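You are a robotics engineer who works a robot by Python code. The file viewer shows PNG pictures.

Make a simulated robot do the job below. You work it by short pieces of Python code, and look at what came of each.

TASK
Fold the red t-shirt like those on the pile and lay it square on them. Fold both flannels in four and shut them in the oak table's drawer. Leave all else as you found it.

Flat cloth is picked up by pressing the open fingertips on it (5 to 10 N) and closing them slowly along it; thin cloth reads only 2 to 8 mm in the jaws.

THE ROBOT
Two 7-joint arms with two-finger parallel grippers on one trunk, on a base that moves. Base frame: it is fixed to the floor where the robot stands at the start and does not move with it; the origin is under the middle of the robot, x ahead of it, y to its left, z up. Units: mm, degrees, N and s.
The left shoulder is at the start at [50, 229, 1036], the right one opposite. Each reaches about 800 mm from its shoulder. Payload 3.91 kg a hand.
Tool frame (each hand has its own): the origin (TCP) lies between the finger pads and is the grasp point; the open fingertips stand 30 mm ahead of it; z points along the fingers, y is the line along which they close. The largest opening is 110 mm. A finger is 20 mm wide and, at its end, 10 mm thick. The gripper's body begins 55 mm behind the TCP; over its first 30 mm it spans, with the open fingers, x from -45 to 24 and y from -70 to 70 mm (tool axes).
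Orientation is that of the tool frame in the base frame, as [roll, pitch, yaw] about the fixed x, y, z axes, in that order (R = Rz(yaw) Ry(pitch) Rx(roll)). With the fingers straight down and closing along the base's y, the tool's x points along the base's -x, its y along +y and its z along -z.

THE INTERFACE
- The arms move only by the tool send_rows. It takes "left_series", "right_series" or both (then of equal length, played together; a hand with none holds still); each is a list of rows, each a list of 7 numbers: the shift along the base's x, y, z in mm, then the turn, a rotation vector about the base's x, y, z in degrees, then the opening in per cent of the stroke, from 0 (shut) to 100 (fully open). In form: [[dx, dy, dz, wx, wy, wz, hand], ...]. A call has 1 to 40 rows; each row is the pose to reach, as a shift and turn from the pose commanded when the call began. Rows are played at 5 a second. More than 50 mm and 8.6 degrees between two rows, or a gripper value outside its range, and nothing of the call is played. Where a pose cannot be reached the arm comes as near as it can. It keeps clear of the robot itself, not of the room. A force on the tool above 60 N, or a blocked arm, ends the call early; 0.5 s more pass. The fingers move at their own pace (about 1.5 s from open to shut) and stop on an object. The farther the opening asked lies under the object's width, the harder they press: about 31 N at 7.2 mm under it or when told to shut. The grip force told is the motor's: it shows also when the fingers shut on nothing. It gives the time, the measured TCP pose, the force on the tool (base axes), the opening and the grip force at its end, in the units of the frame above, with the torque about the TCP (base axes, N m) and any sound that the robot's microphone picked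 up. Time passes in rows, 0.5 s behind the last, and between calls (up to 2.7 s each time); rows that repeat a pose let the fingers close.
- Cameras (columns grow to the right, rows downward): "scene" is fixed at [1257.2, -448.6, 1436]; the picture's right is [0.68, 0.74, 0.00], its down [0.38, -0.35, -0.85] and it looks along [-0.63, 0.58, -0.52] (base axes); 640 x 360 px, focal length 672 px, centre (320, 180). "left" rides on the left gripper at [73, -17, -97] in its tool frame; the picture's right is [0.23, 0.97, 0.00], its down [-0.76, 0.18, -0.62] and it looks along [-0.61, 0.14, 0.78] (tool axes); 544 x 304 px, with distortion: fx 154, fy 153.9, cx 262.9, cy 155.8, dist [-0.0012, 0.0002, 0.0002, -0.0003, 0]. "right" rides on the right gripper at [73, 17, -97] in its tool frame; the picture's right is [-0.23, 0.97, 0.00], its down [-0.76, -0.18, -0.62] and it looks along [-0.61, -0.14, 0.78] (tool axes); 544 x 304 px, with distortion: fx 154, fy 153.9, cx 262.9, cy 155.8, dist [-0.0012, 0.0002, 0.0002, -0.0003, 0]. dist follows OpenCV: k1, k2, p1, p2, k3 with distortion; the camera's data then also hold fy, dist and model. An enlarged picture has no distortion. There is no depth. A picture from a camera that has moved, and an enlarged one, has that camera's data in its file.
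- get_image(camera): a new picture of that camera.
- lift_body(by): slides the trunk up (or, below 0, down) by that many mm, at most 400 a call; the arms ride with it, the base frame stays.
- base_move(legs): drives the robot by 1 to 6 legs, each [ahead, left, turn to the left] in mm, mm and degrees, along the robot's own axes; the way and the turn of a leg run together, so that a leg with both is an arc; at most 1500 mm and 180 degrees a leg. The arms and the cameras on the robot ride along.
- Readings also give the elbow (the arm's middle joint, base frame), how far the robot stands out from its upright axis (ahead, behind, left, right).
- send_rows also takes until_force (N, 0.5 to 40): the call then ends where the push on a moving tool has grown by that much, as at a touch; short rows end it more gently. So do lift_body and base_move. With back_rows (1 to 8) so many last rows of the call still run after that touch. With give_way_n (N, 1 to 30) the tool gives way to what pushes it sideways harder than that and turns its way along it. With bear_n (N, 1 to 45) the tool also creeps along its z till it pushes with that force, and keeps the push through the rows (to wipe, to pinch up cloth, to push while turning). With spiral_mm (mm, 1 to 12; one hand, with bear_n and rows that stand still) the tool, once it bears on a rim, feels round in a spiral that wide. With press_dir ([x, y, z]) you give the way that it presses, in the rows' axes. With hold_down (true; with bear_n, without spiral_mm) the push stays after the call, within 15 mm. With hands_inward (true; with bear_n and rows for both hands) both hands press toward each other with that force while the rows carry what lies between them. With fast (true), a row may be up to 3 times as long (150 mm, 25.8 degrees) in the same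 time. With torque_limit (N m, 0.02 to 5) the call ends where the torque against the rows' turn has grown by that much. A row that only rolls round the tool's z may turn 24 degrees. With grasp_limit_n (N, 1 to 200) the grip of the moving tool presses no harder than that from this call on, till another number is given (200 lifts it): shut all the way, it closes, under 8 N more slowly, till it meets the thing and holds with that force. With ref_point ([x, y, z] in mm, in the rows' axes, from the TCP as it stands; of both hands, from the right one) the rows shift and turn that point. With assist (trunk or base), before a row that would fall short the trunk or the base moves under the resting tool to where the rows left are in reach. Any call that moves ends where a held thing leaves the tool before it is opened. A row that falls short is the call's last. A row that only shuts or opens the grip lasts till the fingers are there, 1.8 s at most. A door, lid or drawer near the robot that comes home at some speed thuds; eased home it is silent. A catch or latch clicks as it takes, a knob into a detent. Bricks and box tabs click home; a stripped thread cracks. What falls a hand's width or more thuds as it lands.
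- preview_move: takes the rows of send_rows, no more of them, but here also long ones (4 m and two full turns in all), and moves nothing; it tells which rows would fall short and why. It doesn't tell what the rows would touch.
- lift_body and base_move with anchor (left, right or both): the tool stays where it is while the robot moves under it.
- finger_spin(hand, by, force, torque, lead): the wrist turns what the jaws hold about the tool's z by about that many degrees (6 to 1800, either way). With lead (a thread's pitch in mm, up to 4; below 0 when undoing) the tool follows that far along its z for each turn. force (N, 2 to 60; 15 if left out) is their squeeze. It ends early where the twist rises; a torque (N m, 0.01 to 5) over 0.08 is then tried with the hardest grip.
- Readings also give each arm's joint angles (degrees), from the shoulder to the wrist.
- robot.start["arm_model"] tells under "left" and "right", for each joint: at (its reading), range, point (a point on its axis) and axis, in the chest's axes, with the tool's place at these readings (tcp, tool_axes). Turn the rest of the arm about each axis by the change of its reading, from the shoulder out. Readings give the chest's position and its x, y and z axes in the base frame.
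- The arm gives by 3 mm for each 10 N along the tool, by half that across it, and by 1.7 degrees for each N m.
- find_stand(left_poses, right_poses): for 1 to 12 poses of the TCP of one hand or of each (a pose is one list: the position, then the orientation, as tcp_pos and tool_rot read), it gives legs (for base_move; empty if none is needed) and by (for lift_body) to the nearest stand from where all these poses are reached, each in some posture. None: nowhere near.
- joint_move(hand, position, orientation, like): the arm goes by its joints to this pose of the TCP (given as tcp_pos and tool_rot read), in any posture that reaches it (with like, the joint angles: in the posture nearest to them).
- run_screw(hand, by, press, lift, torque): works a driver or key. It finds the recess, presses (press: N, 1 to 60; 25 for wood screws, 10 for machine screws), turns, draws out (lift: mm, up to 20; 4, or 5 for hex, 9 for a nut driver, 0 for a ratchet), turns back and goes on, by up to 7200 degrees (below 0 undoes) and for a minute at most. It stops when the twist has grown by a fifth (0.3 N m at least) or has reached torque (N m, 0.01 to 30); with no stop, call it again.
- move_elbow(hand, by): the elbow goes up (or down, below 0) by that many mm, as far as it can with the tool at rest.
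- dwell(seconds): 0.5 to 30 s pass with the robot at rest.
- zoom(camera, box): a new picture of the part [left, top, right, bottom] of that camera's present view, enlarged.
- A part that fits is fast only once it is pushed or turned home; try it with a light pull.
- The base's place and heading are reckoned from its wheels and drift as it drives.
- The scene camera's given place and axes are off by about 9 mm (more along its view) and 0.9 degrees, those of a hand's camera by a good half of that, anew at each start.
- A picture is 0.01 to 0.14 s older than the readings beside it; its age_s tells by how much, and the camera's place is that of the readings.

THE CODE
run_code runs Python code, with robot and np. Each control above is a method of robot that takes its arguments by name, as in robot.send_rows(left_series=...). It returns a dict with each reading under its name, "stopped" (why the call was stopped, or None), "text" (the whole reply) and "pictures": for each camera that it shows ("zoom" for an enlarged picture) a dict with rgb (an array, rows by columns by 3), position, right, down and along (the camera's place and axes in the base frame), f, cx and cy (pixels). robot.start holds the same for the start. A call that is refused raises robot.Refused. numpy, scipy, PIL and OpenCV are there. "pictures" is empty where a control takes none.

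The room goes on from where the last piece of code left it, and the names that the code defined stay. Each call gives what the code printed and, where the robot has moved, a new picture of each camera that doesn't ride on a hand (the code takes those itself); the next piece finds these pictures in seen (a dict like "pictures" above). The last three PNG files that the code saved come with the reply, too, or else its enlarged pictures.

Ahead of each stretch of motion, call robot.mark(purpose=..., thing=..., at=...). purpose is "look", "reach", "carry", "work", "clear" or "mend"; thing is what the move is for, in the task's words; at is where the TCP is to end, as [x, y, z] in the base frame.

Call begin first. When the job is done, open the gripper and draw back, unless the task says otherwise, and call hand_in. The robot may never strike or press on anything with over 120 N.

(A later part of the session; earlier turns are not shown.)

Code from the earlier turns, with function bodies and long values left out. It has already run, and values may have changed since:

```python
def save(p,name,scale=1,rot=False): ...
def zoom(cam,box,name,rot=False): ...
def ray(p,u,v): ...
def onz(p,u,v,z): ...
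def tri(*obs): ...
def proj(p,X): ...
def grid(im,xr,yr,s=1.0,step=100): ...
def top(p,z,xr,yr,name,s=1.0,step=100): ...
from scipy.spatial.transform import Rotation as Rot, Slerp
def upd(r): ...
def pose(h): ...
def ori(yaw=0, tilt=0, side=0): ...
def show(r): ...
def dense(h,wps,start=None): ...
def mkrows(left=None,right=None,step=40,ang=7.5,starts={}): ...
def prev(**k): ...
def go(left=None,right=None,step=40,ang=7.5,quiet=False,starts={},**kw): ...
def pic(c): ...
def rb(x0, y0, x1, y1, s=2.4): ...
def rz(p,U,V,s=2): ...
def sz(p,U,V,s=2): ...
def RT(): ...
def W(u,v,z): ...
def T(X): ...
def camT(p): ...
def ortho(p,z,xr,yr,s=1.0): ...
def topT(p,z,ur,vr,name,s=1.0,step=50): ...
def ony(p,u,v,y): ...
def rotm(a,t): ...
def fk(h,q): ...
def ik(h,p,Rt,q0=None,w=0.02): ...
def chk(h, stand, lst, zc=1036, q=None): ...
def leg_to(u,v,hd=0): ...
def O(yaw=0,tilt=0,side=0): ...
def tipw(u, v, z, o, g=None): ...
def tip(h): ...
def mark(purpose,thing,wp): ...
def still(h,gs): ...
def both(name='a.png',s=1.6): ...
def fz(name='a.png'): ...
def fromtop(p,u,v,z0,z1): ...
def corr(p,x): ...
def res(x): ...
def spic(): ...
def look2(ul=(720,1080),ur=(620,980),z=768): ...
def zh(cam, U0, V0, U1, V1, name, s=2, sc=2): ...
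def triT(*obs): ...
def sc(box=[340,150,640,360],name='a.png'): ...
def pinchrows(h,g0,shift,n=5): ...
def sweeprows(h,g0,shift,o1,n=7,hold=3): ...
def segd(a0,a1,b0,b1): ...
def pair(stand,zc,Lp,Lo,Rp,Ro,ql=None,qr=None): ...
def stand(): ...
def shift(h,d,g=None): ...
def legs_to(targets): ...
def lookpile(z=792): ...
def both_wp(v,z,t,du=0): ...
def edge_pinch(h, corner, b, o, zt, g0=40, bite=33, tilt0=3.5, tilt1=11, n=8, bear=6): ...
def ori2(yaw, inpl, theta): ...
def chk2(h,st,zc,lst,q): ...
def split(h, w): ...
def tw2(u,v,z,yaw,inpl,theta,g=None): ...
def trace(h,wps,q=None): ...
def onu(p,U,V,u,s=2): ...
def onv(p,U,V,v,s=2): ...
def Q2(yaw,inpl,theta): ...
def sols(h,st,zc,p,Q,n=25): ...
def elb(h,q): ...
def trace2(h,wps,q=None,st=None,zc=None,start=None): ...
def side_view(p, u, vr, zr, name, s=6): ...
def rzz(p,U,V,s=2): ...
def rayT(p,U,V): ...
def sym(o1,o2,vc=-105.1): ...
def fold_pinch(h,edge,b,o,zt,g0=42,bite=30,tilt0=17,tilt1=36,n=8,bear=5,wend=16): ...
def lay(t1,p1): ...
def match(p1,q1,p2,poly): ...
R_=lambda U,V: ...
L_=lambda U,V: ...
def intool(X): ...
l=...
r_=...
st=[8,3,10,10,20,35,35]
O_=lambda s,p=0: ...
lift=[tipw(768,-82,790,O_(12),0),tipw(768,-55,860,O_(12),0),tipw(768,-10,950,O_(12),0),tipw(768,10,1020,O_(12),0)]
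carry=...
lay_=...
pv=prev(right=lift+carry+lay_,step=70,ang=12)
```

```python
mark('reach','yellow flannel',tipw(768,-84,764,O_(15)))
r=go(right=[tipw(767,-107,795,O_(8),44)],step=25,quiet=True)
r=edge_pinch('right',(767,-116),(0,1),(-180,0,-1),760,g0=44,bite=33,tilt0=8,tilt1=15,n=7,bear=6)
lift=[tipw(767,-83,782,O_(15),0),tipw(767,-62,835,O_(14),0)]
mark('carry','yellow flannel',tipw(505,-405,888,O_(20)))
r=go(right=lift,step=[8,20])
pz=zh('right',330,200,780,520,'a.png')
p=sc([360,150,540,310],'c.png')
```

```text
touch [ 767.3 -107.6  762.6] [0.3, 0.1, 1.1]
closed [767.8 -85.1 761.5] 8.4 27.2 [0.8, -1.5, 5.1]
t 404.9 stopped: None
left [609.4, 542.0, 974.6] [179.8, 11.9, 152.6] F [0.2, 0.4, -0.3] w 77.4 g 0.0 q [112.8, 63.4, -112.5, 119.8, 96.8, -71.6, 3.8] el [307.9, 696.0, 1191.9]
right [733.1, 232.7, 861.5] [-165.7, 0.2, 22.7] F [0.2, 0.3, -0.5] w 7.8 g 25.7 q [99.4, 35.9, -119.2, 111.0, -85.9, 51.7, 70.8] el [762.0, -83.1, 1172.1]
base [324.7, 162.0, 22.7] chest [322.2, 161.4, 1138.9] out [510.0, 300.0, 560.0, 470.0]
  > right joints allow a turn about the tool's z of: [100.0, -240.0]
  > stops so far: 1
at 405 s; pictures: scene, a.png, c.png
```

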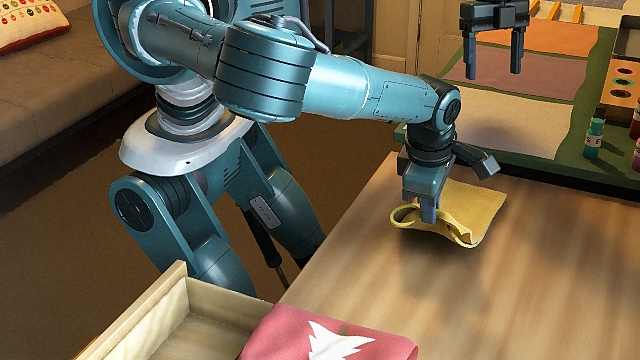

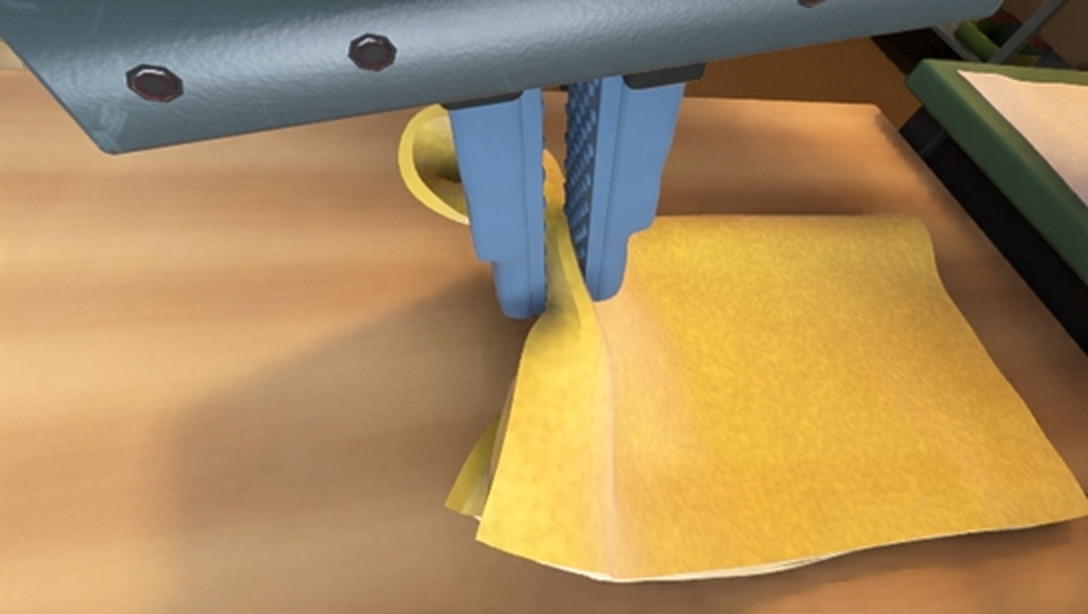

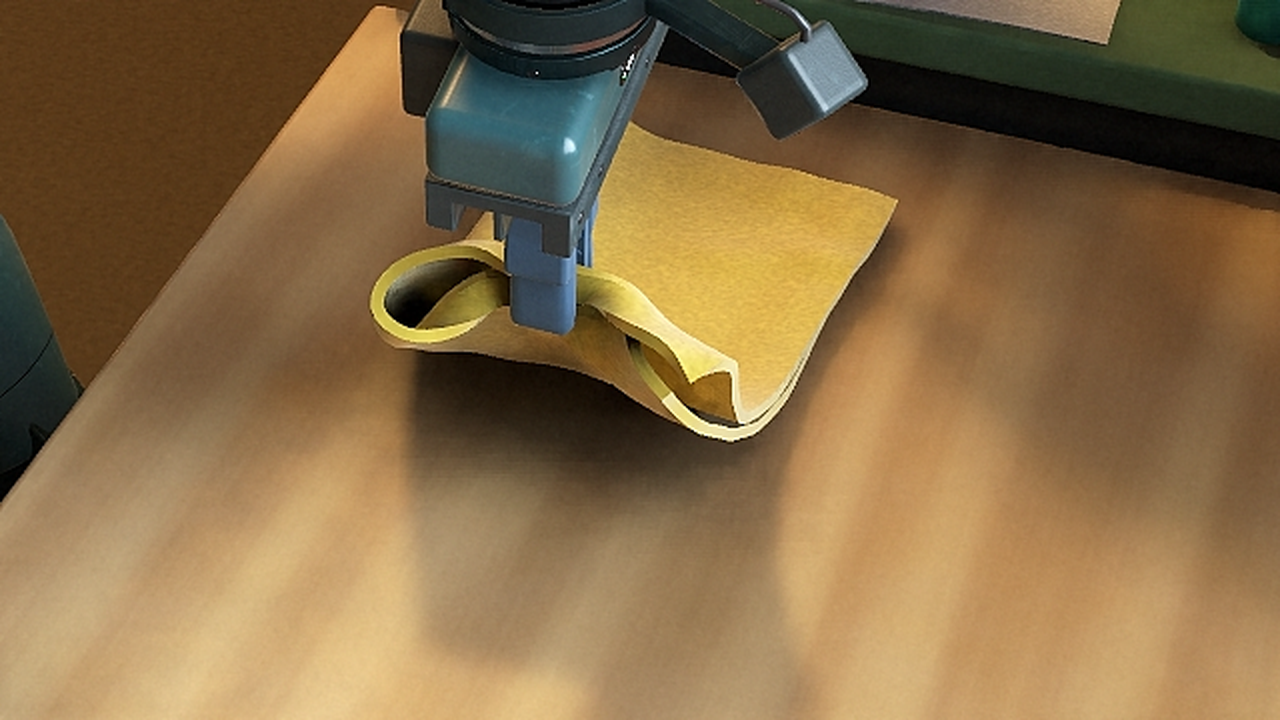

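```python
lift=[tipw(767,-25,900,O_(13),0),tipw(767,20,980,O_(12),0),tipw(765,10,1040,O_(12),0)]
r=go(right=lift,step=[25,25,18])
pz=zh('right',330,200,780,560,'a.png')
p=sc([360,20,600,260],'c.png')
a=pic('left');save(a,'b.png',2,True)
```

```text
t 408.1 stopped: None
left [609.4, 542.0, 974.6] [179.8, 11.9, 152.6] F [0.1, 0.4, -0.2] w 77.4 g 0.0 q [113.0, 63.4, -112.4, 119.8, 97.0, -71.8, 3.8] el [308.1, 695.9, 1190.9]
right [704.9, 298.1, 1070.0] [-168.3, -0.4, 22.5] F [0.2, 0.5, -0.7] w 7.8 g 25.8 q [118.1, 25.7, -101.3, 103.5, -62.3, 74.4, 74.3] el [738.3, -38.0, 1269.1]
base [324.7, 161.9, 22.7] chest [322.2, 161.1, 1136.9] out [500.0, 300.0, 560.0, 410.0]
  > right joints allow a turn about the tool's z of: [130.0, -250.0]
  > stops so far: 1
at 409 s; pictures: scene, a.png, c.png, b.png
```

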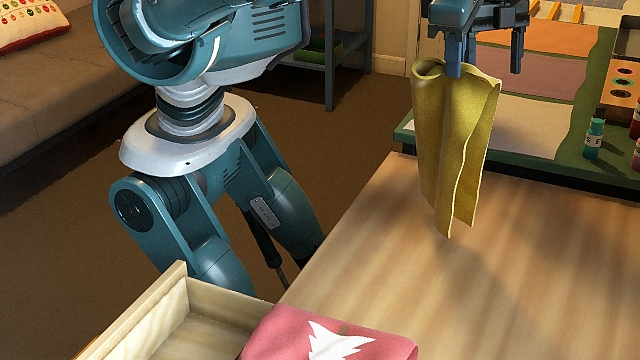

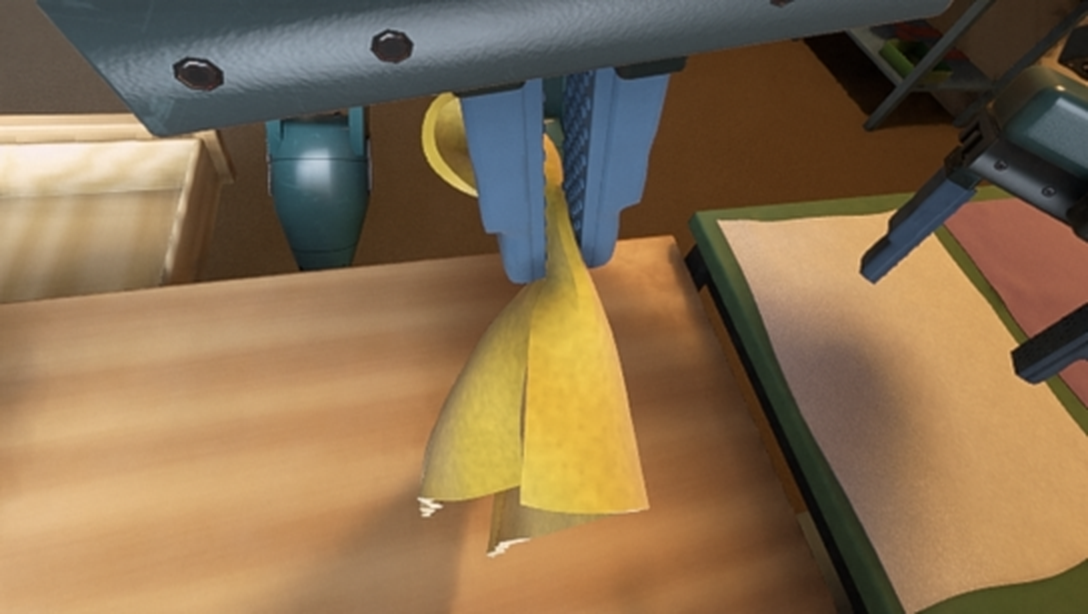

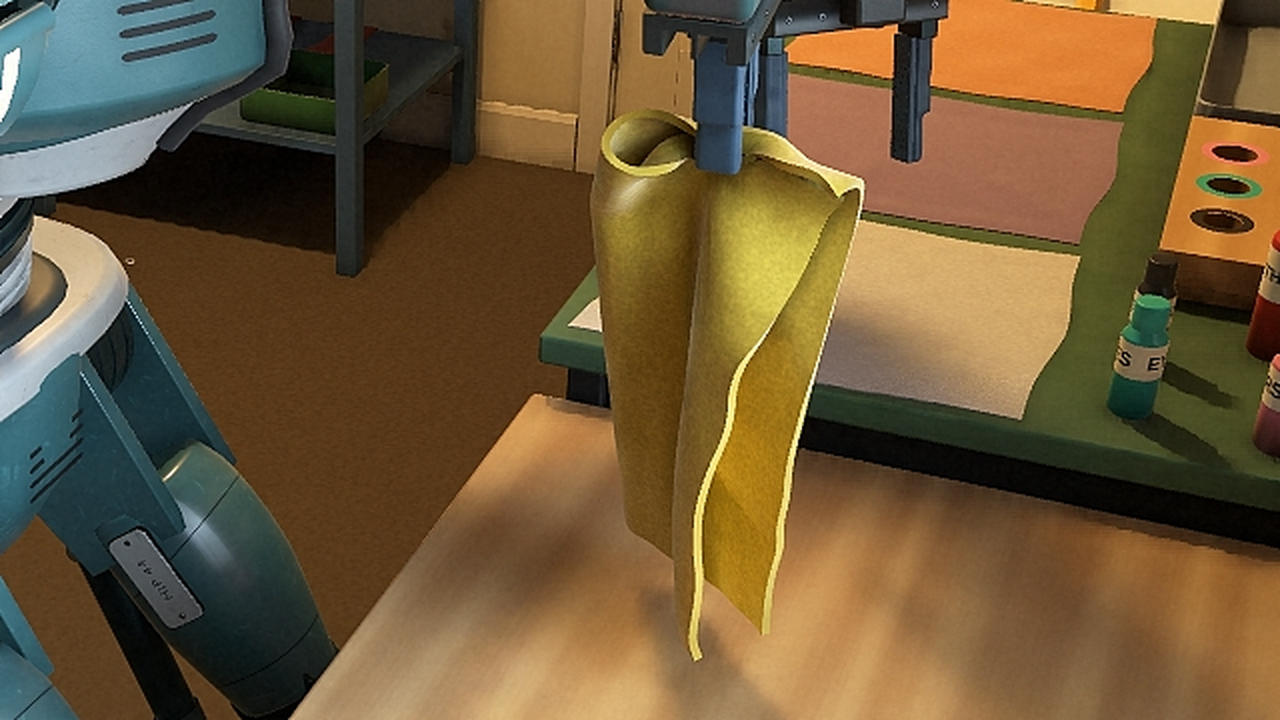

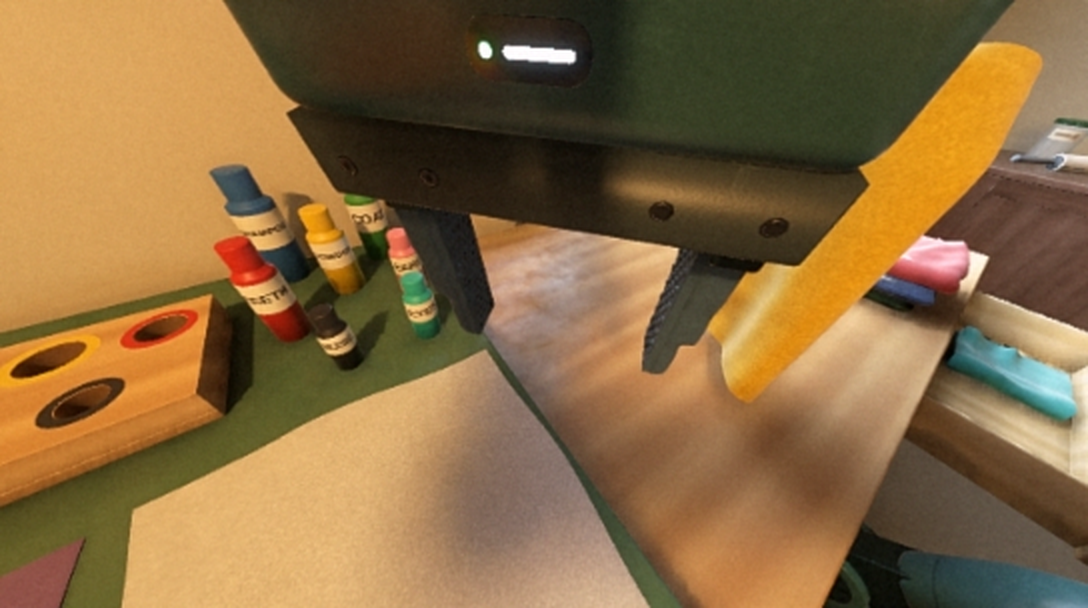

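```python
pz=zh('right',380,280,700,560,'a.png')
p=sc([395,150,515,250],'c.png')
pl=zh('left',660,230,900,430,'b.png')
```

```text
at 411 s; pictures: a.png, c.png, b.png
```

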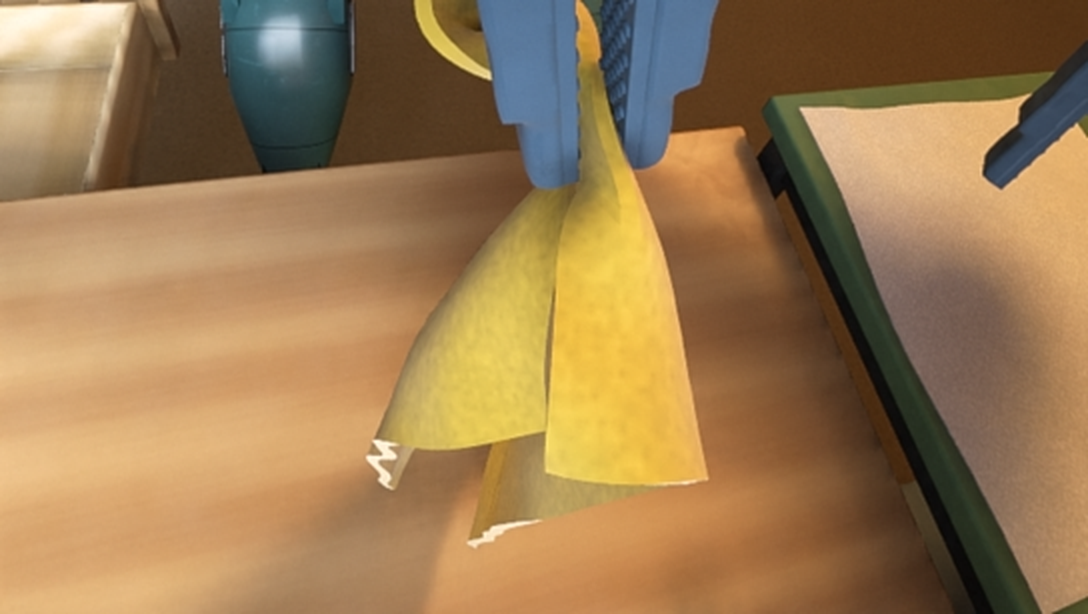

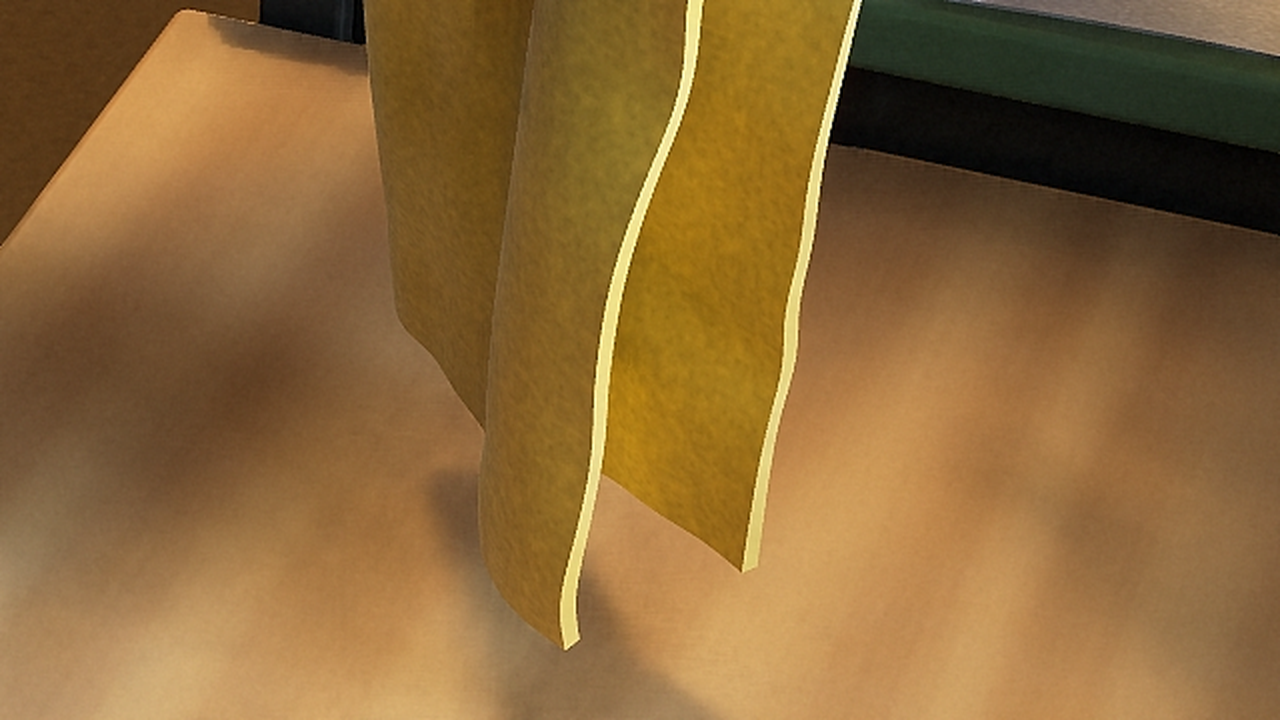

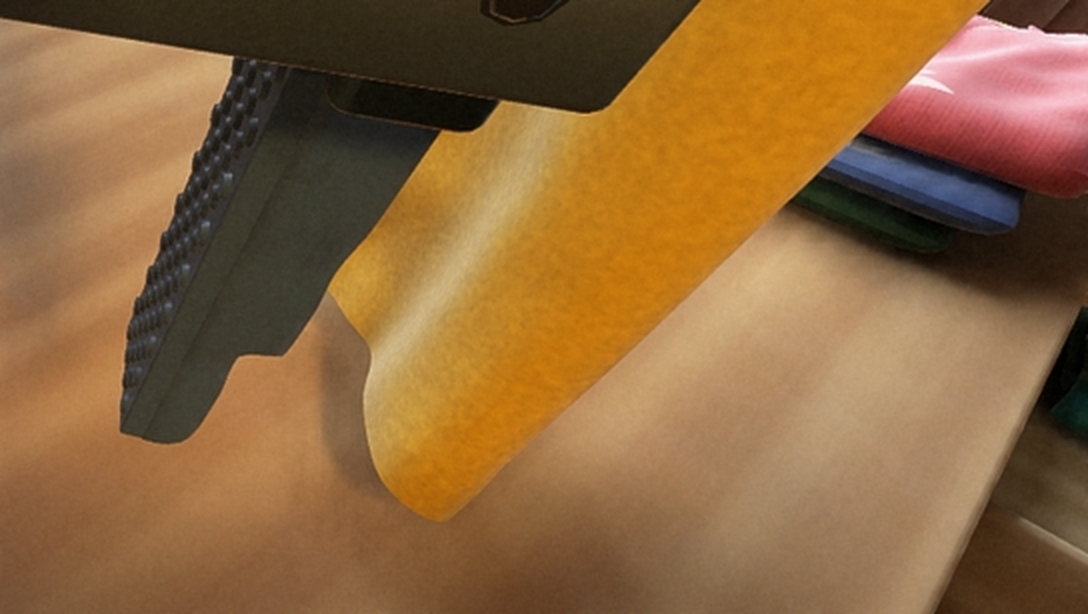

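```python
Z_=lambda U,V:rzz(pz,U,V)
print('layer1 corner',triT(Z_(392,489),sz(p,570,648)))
print('layer2 corner',triT(Z_(470,545),sz(p,750,571)))
print('fold bottom',triT(rzz(pl,440,520),sz(p,400,320)))
for q in [(440,520),(380,478),(364,400),(368,350),(330,292)]: print(q,[T(onz(*rzz(pl,*q),z)).round().tolist() for z in (790,800)])
for q in [(400,320),(485,430),(490,585),(570,648),(605,473),(750,571)]: print(q,[T(onz(*sz(p,*q),z)).round().tolist() for z in (790,800)])
print(tip('right'))
```

```text
layer1 corner (array([790., -39., 785.]), [1.6, 1.6])
layer2 corner (array([820.,  -7., 794.]), [0.5, 0.5])
fold bottom (array([717.,  67., 789.]), [0.5, 0.5])
(440, 520) [[717.0, 69.0, 790.0], [717.0, 78.0, 800.0]]
(380, 478) [[738.0, 70.0, 790.0], [736.0, 79.0, 800.0]]
(364, 400) [[759.0, 44.0, 790.0], [757.0, 54.0, 800.0]]
(368, 350) [[771.0, 20.0, 790.0], [769.0, 32.0, 800.0]]
(330, 292) [[798.0, 4.0, 790.0], [794.0, 16.0, 800.0]]
(400, 320) [[717.0, 65.0, 790.0], [721.0, 50.0, 800.0]]
(485, 430) [[749.0, 28.0, 790.0], [753.0, 13.0, 800.0]]
(490, 585) [[768.0, -30.0, 790.0], [771.0, -43.0, 800.0]]
(570, 648) [[790.0, -45.0, 790.0], [793.0, -59.0, 800.0]]
(605, 473) [[779.0, 22.0, 790.0], [782.0, 8.0, 800.0]]
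(750, 571) [[818.0, -2.0, 790.0], [821.0, -16.0, 800.0]]
[ 765.6    9.1 1040.6]
at 411 s; pictures: none, as the robot has not moved
```

```python
carry=[tipw(755,-110,1095,(-172,0,-12),0),tipw(700,-290,1110,(-160,0,-14),0),tipw(600,-400,1100,(-150,4,-15),0),tipw(520,-415,1045,(-143,8,-15),0),tipw(512,-412,985,(-142,9,-15),0)]
lay_=[tipw(512,-410,915,(-142,9,-15),0),tipw(511,-385,885,(-146,9,-17),0),tipw(508,-325,825,(-162,5,-22),0),tipw(504,-262,755,(-180,0,-26),0),tipw(504,-315,735,O_(30),0),tipw(504,-350,705,O_(36),0),tipw(504,-372,668,O_(40),0)]
trace2('right',carry+lay_)
pv=prev(right=carry+lay_,step=45)
if 'every row' in pv['text']:
    r=go(right=carry,step=[35,40,35,28,18])
    b=pic('right');save(b,'b.png',2,True)
    p=sc([0,130,300,360],'c.png')
```

```text
right 1 [123.  45. -98. 107. -57.  88.  55.] err 0 elbow [ 610. -410. 1260.] wrist [ 761. -155. 1310.]
right 2 [126.  74. -95. 110. -56. 109.  24.] err 0 elbow [ 496. -498. 1196.] wrist [ 718. -340. 1323.]
right 3 [ 167.   81. -144.  110.  -57.  112.    3.] err 79 elbow [ 442. -509. 1193.] wrist [ 704. -400. 1291.]
right 4 [ 162.   88. -144.  127.  -61.  112.    8.] err 131 elbow [ 434. -514. 1154.] wrist [ 672. -346. 1227.]
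right 5 [ 73. 121. -66. 131. -68. 105. -23.] err 129 elbow [ 276. -479. 1188.] wrist [ 573. -436. 1195.]
right 6 [ 70. 120. -80. 133. -78.  92. -24.] err 0 elbow [ 283. -483. 1188.] wrist [ 573. -434. 1125.]
right 7 [ 68. 117. -85. 134. -80.  86. -17.] err 0 elbow [ 297. -489. 1185.] wrist [ 574. -420. 1093.]
right 8 [  65.  115. -100.  137.  -83.   65.   -2.] err 0 elbow [ 310. -495. 1180.] wrist [ 550. -398. 1028.]
right 9 [  62.  106. -120.  138. -102.   34.   22.] err 0 elbow [ 346. -508. 1161.] wrist [ 504. -358.  953.]
right 10 [  65.  108. -124.  125.  -75.   35.  -10.] err 0 elbow [ 334. -505. 1161.] wrist [ 504. -425.  926.]
right 11 [  74.  104. -135.  109.  -52.   39.  -35.] err 0 elbow [ 351. -509. 1140.] wrist [ 504. -479.  883.]
right 12 [  73.   92. -144.   95.  -24.   40.  -60.] err 0 elbow [ 408. -515. 1121.] wrist [ 504. -513.  837.]
32 rows: right hand would fall short: row 11, 12, 13, 14, 15, 16, 17, 18, 19, 20, 21, 22, 23 (row 11: joint 1, 6 at its end (1 is at the shoulder); short by 34.0 mm and 2.0 degrees; another posture of the arm reaches the last pose; with assist the robot looks for a place from which the rows are in reach)
at 411 s; pictures: scene
```

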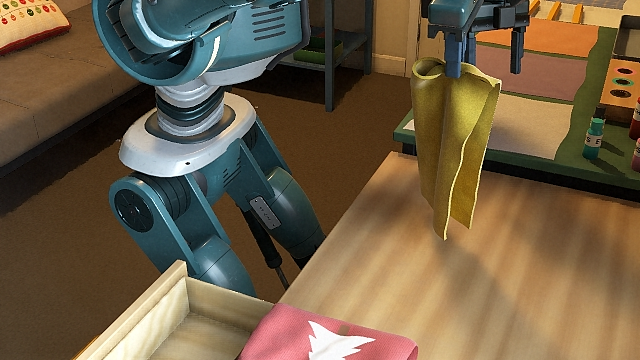

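```python
carry=[tipw(755,-110,1090,(-173,0,-8),0),tipw(700,-290,1100,(-162,0,-4),0),tipw(600,-400,1090,(-152,0,-3),0),tipw(522,-415,1045,(-145,0,-7),0),tipw(512,-412,985,(-142,0,-12),0)]
lay_=[tipw(512,-410,915,(-142,0,-15),0),tipw(511,-385,885,(-146,0,-17),0),tipw(508,-325,825,(-162,0,-22),0),tipw(504,-262,755,(-180,0,-26),0),tipw(504,-315,735,O_(30),0),tipw(504,-350,705,O_(36),0),tipw(504,-372,668,O_(40),0)]
trace2('right',carry+lay_)
pv=prev(right=carry+lay_,step=45)
if 'every row' in pv['text']:
    r=go(right=carry,step=[35,40,35,28,18])
    b=pic('right');save(b,'b.png',2,True)
    p=sc([0,130,300,360],'c.png')
```

```text
right 1 [124.  43. -99. 108. -58.  89.  58.] err 0 elbow [ 614. -401. 1268.] wrist [ 759. -140. 1308.]
right 2 [129.  72. -98. 116. -62. 109.  30.] err 0 elbow [ 501. -494. 1206.] wrist [ 705. -305. 1319.]
right 3 [ 167.   86. -137.  120.  -67.  112.   10.] err 78 elbow [ 435. -513. 1170.] wrist [ 666. -366. 1293.]
right 4 [ 84. 124. -58. 130. -62. 111. -22.] err 109 elbow [ 256. -472. 1163.] wrist [ 537. -437. 1263.]
right 5 [ 84. 127. -72. 133. -68. 103. -29.] err 0 elbow [ 242. -464. 1161.] wrist [ 540. -448. 1200.]
right 6 [ 81. 126. -88. 132. -77.  91. -32.] err 0 elbow [ 249. -468. 1162.] wrist [ 547. -455. 1128.]
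right 7 [ 80. 124. -94. 135. -79.  85. -26.] err 0 elbow [ 256. -472. 1162.] wrist [ 547. -438. 1095.]
right 8 [  79.  120. -110.  138.  -85.   67.   -7.] err 0 elbow [ 274. -482. 1158.] wrist [ 533. -403. 1029.]
right 9 [  79.  110. -134.  138. -103.   40.   20.] err 0 elbow [ 319. -501. 1142.] wrist [ 504. -358.  953.]
right 10 [  81.  113. -135.  125.  -81.   42.   -7.] err 0 elbow [ 305. -497. 1139.] wrist [ 504. -425.  926.]
right 11 [  88.  108. -144.  109.  -60.   44.  -30.] err 0 elbow [ 326. -503. 1124.] wrist [ 504. -479.  883.]
right 12 [  73.   92. -144.   95.  -24.   40.  -60.] err 0 elbow [ 408. -515. 1121.] wrist [ 504. -513.  837.]
32 rows: right hand would fall short: row 11, 12, 13, 14, 15, 16, 17, 18, 19, 20, 21, 22 (row 11: joint 1, 6 at its end (1 is at the shoulder); short by 33.0 mm and 2.0 degrees; another posture of the arm reaches the last pose; with assist the robot looks for a place from which the rows are in reach)
at 411 s; pictures: scene
```

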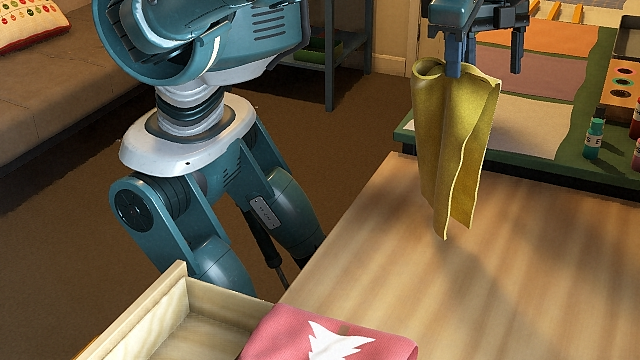

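```python
def tw3(u,v,z,yaw,tv,tu=0,g=0):
    # fingers lean tv toward +v and tu toward +u; yaw is a roll about the fingers
    q=RT()*Rot.from_euler('y',-tu,degrees=True)*Rot.from_euler('x',tv,degrees=True)*RT().inv()*O(yaw,0,0)
    return (W(u,v,z)-q.apply([0,0,30]),q,g)
print(RT().inv().apply(tw3(0,0,0,-150,20,10)[1].apply([0,0,1])))
carry=[tw3(755,-110,1085,-174,13,4),tw3(700,-290,1092,-165,16,10),tw3(600,-400,1085,-155,18,10),tw3(524,-420,1040,-146,18,4),tw3(512,-412,985,-142,17,0)]
lay_=[tw3(512,-410,915,-142,17),tw3(511,-385,885,-146,19),tw3(508,-325,825,-162,23),tw3(504,-262,755,-180,26),tipw(504,-315,735,O_(30),0),tipw(504,-350,705,O_(36),0),tipw(504,-372,668,O_(40),0)]
trace2('right',carry+lay_)
pv=prev(right=carry+lay_,step=45)
if 'every row' in pv['text']:
  pv=prev(right=carry,step=[35,40,35,28,18])
  if 'every row' in pv['text']:
    r=go(right=carry,step=[35,40,35,28,18])
    b=pic('right');save(b,'b.png',2,True)
    p=sc([0,130,300,360],'c.png')
```

```text
[ 0.16317591  0.34202014 -0.92541658]
right 1 [123.  48. -99. 113. -61.  83.  59.] err 0 elbow [ 599. -422. 1257.] wrist [ 740. -159. 1299.]
right 2 [128.  85. -96. 121. -63.  98.  26.] err 0 elbow [ 449. -512. 1164.] wrist [ 663. -351. 1300.]
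right 3 [113. 110. -73. 120. -60. 112.  -5.] err 0 elbow [ 328. -502. 1108.] wrist [ 564. -468. 1291.]
right 4 [101. 127. -71. 124. -60. 112. -27.] err 0 elbow [ 244. -465. 1109.] wrist [ 509. -488. 1249.]
right 5 [101. 131. -82. 130. -67. 107. -34.] err 0 elbow [ 227. -452. 1104.] wrist [ 512. -476. 1195.]
right 6 [101. 134. -97. 131. -78.  96. -39.] err 0 elbow [ 214. -441. 1097.] wrist [ 512. -474. 1125.]
right 7 [ 101.  135. -104.  134.  -81.   90.  -34.] err 0 elbow [ 211. -438. 1095.] wrist [ 511. -457. 1093.]
right 8 [ 101.  134. -123.  139.  -91.   77.  -13.] err 0 elbow [ 215. -440. 1088.] wrist [ 508. -411. 1028.]
right 9 [  95.  117. -144.  138. -104.   50.   16.] err 0 elbow [ 282. -486. 1110.] wrist [ 504. -358.  953.]
right 10 [  96.  120. -142.  125.  -87.   52.   -6.] err 0 elbow [ 270. -480. 1107.] wrist [ 504. -425.  926.]
right 11 [  88.  108. -144.  109.  -60.   44.  -30.] err 0 elbow [ 326. -503. 1124.] wrist [ 504. -479.  883.]
right 12 [  73.   92. -144.   95.  -24.   40.  -60.] err 0 elbow [ 408. -515. 1121.] wrist [ 504. -513.  837.]
31 rows: every row is in reach
22 rows: every row is in reach
t 416.2 stopped: None
left [609.3, 541.9, 974.6] [179.8, 11.9, 152.6] F [-0.1, 0.2, -0.2] w 77.4 g 0.0 q [113.0, 63.4, -112.4, 119.8, 97.1, -71.8, 3.8] el [308.1, 695.9, 1190.9]
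right [634.2, -190.2, 1012.9] [-166.6, -10.1, 59.9] F [0.3, 0.5, -0.6] w 7.5 g 24.3 q [90.3, 132.1, -77.4, 129.8, -64.9, 100.2, -36.7] el [373.9, -329.2, 1140.1]
base [324.7, 161.9, 22.7] chest [322.2, 161.0, 1136.8] out [460.0, 300.0, 560.0, 540.0]
  > right joints allow a turn about the tool's z of: [230.0, -140.0]
  > stops so far: 1
at 417 s; pictures: scene, b.png, c.png
```

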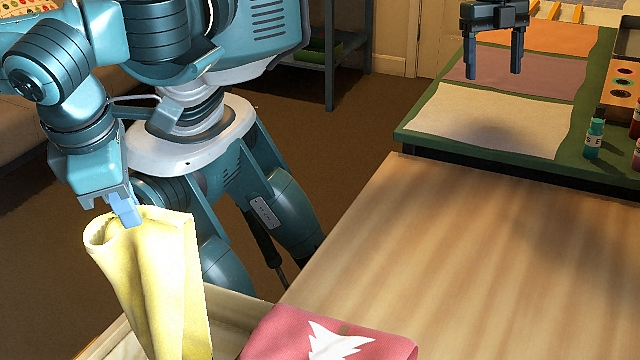

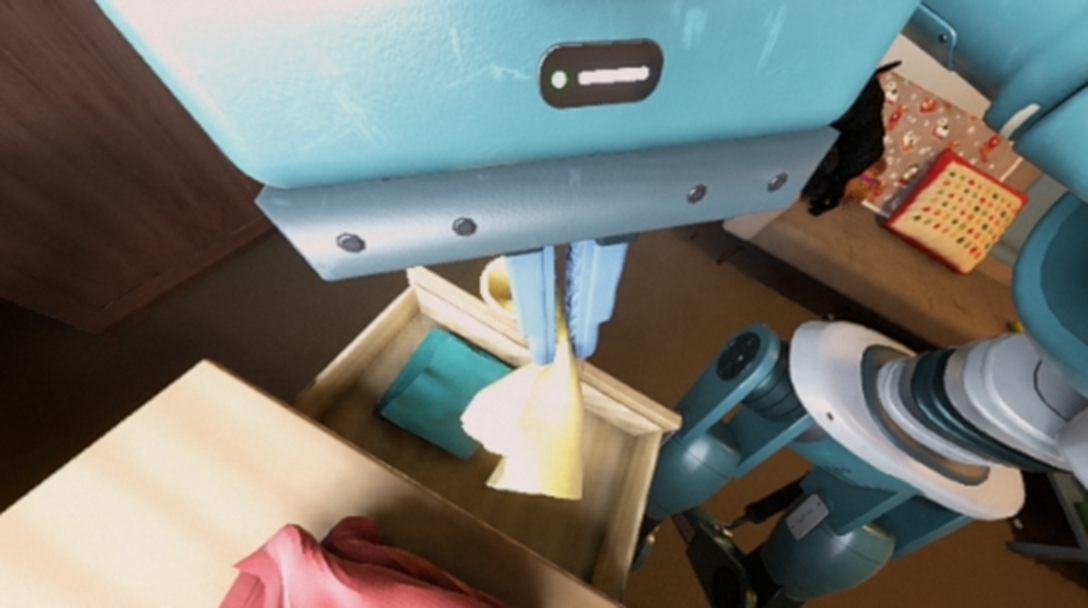

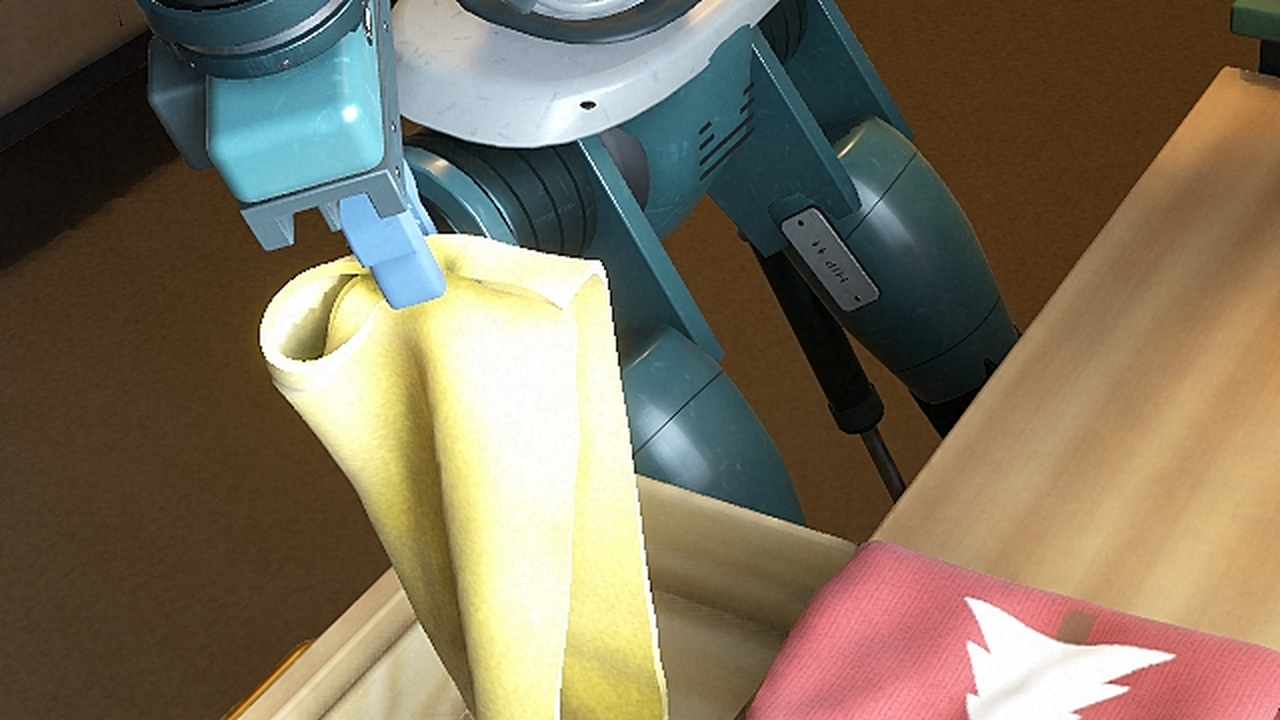

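```python
pz=zh('right',400,320,700,560,'a.png')
p=sc([60,190,290,360],'c.png')
```

```text
at 420 s; pictures: a.png, c.png
```

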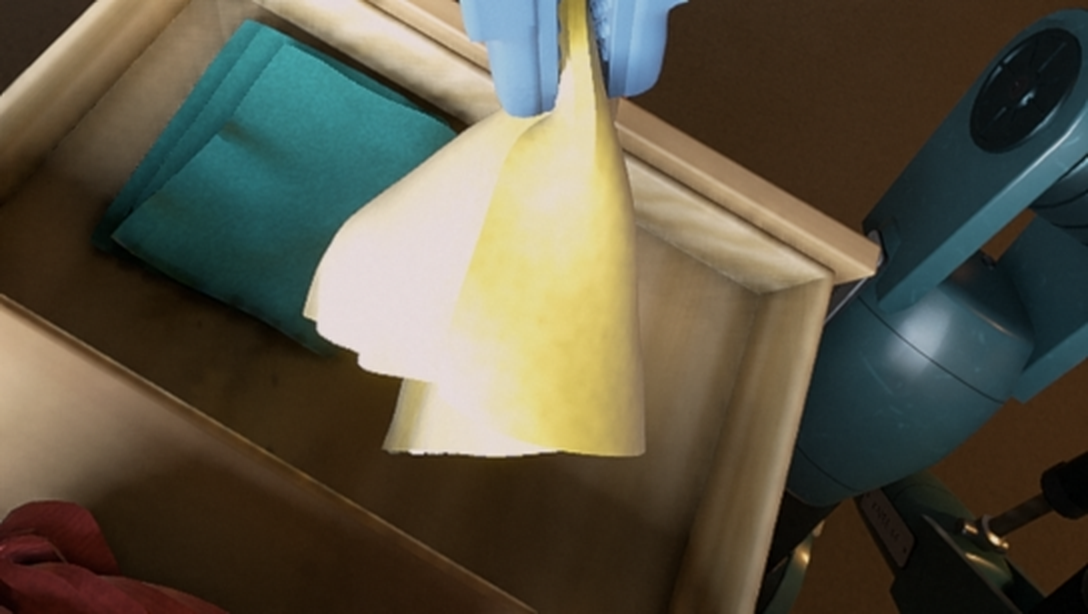

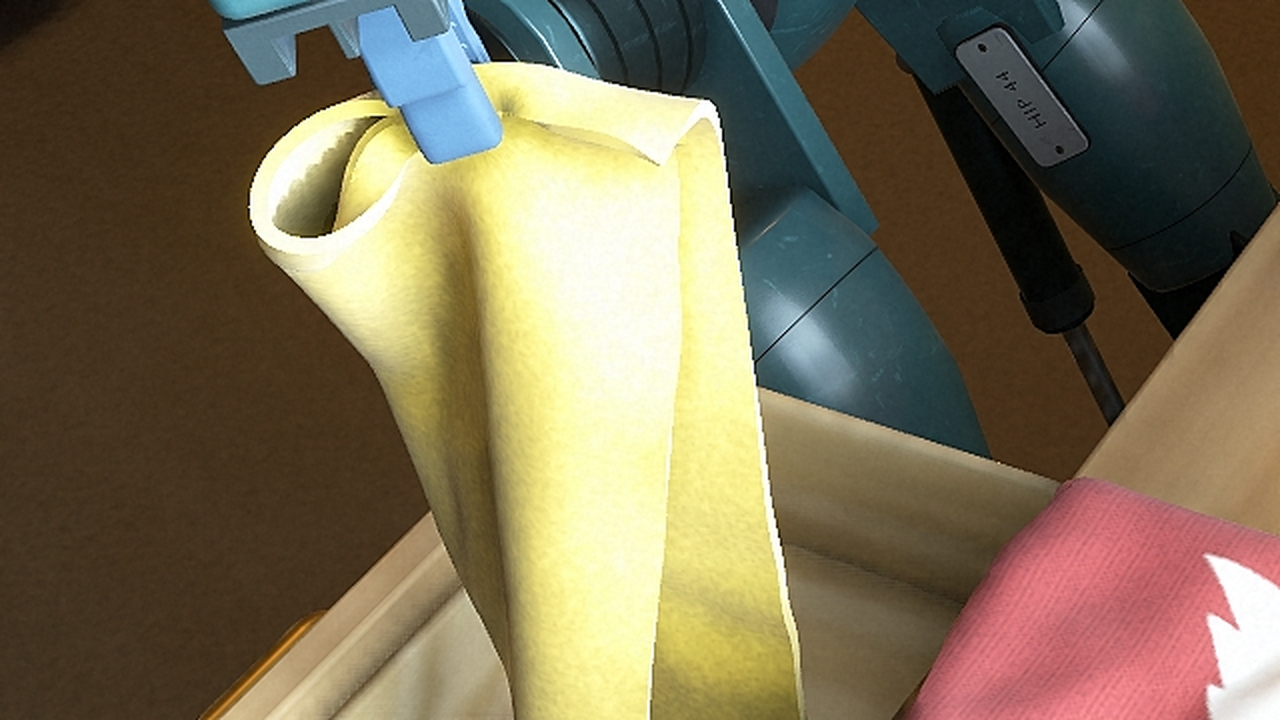

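```python
for nm,q,z in [('l2 corner',(384,450),739),('l1 corner',(305,316),731),('l1 b',(360,366),735),('teal near nose',(330,358),660),('teal corner',(250,22),655),('floor corner',(762,295),644),('table edge',(300,472),757),('left wall floor',(675,600),644)]:
    print(nm,T(onz(*rzz(pz,*q),z)).round())
for q in [(512,700),(650,715),(802,715)]:
    print(q,[T(onz(*sz(p,*q),z)).round().tolist() for z in (760,780)])
print(tip('right'))
```

```text
l2 corner [ 580. -392.  739.]
l1 corner [ 554. -447.  731.]
l1 b [ 560. -416.  735.]
teal near nose [ 559. -431.  660.]
teal corner [ 434. -574.  655.]
floor corner [ 417. -226.  644.]
table edge [ 599. -416.  757.]
left wall floor [ 571. -224.  644.]
(512, 700) [[490.0, -409.0, 760.0], [504.0, -423.0, 780.0]]
(650, 715) [[533.0, -396.0, 760.0], [546.0, -411.0, 780.0]]
(802, 715) [[576.0, -377.0, 760.0], [588.0, -393.0, 780.0]]
[ 511.5 -411.6  984.2]
at 420 s; pictures: none, as the robot has not moved
```

```python
lay_=[tw3(500,-420,928,-142,17),tw3(500,-398,895,-144,18),tw3(501,-345,845,-155,21),tw3(503,-295,797,-170,24)]
pv=prev(right=lay_,step=[20,14,18,18])
if 'every row' in pv['text']:
    mark('work','yellow flannel',tipw(504,-372,668,O_(40)))
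    r=go(right=lay_,step=[20,14,18,18])
    pz=zh('right',280,250,820,608,'a.png')
    p=sc([100,220,330,360],'c.png')
```

```text
15 rows: every row is in reach
t 425.9 stopped: None
left [609.4, 541.9, 974.8] [179.8, 11.9, 152.6] F [0.0, 0.4, -0.2] w 77.4 g 0.1 q [113.1, 63.4, -112.5, 119.8, 97.0, -71.8, 3.8] el [308.1, 695.9, 1190.9]
right [582.5, -89.5, 824.7] [-156.3, -4.1, 31.6] F [0.5, 0.3, -0.3] w 7.8 g 25.4 q [91.9, 127.0, -128.6, 140.2, -95.2, 61.9, -0.8] el [398.0, -335.0, 1118.9]
base [324.7, 161.9, 22.7] chest [322.1, 161.0, 1137.2] out [460.0, 300.0, 560.0, 550.0]
  > right joints allow a turn about the tool's z of: [170.0, -170.0]
  > stops so far: 1
at 426 s; pictures: scene, a.png, c.png
```

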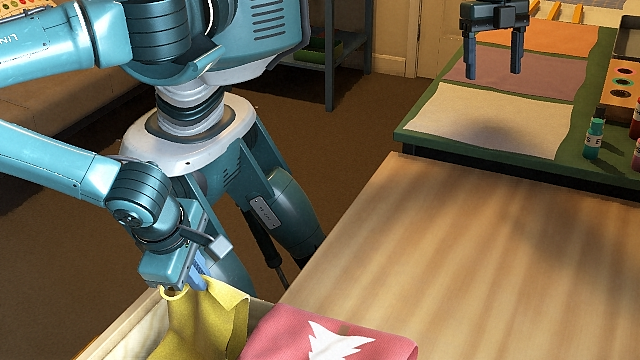

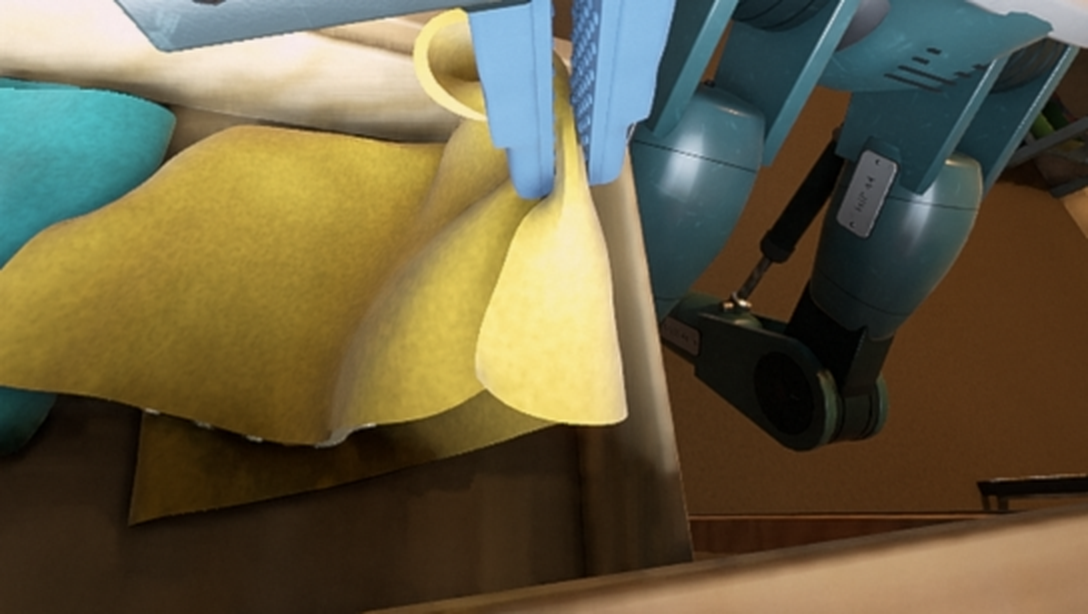

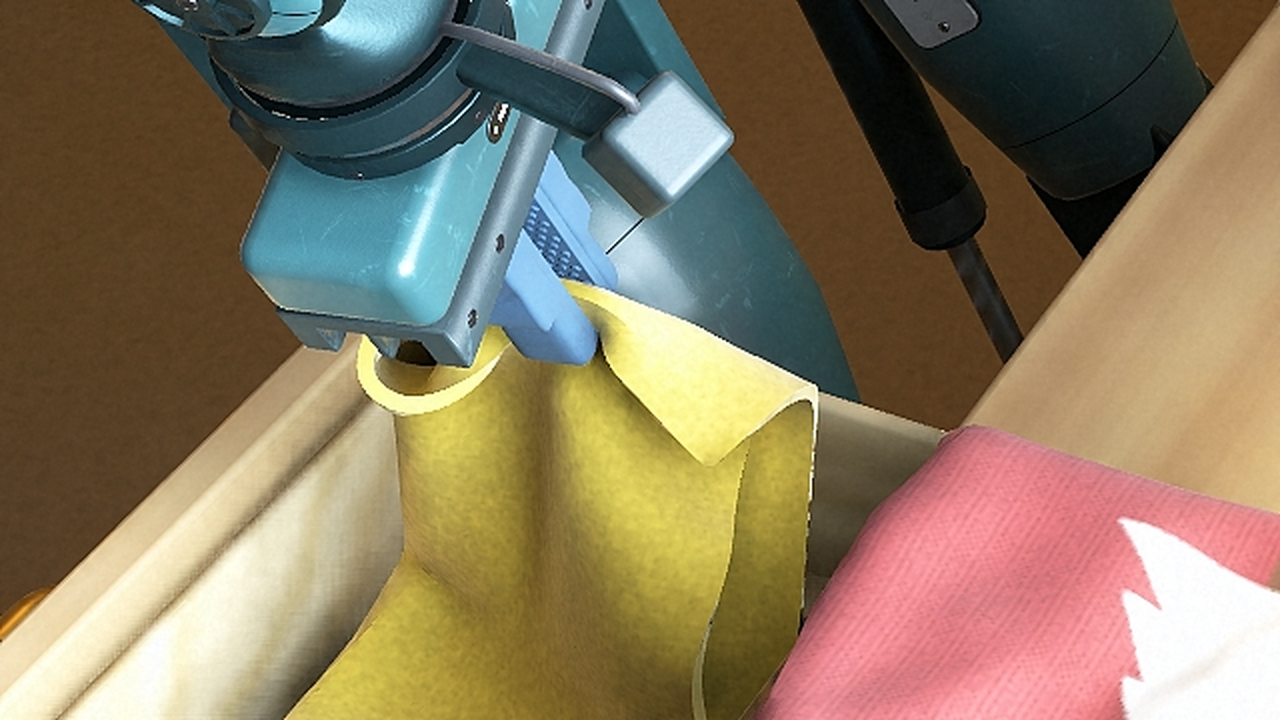

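```python
b=pic('right');save(b,'b.png',2,True)
topT(b,655,(400,620),(-540,-200),'c.png',3.2)
```

```text
at 426 s; pictures: b.png, c.png
```

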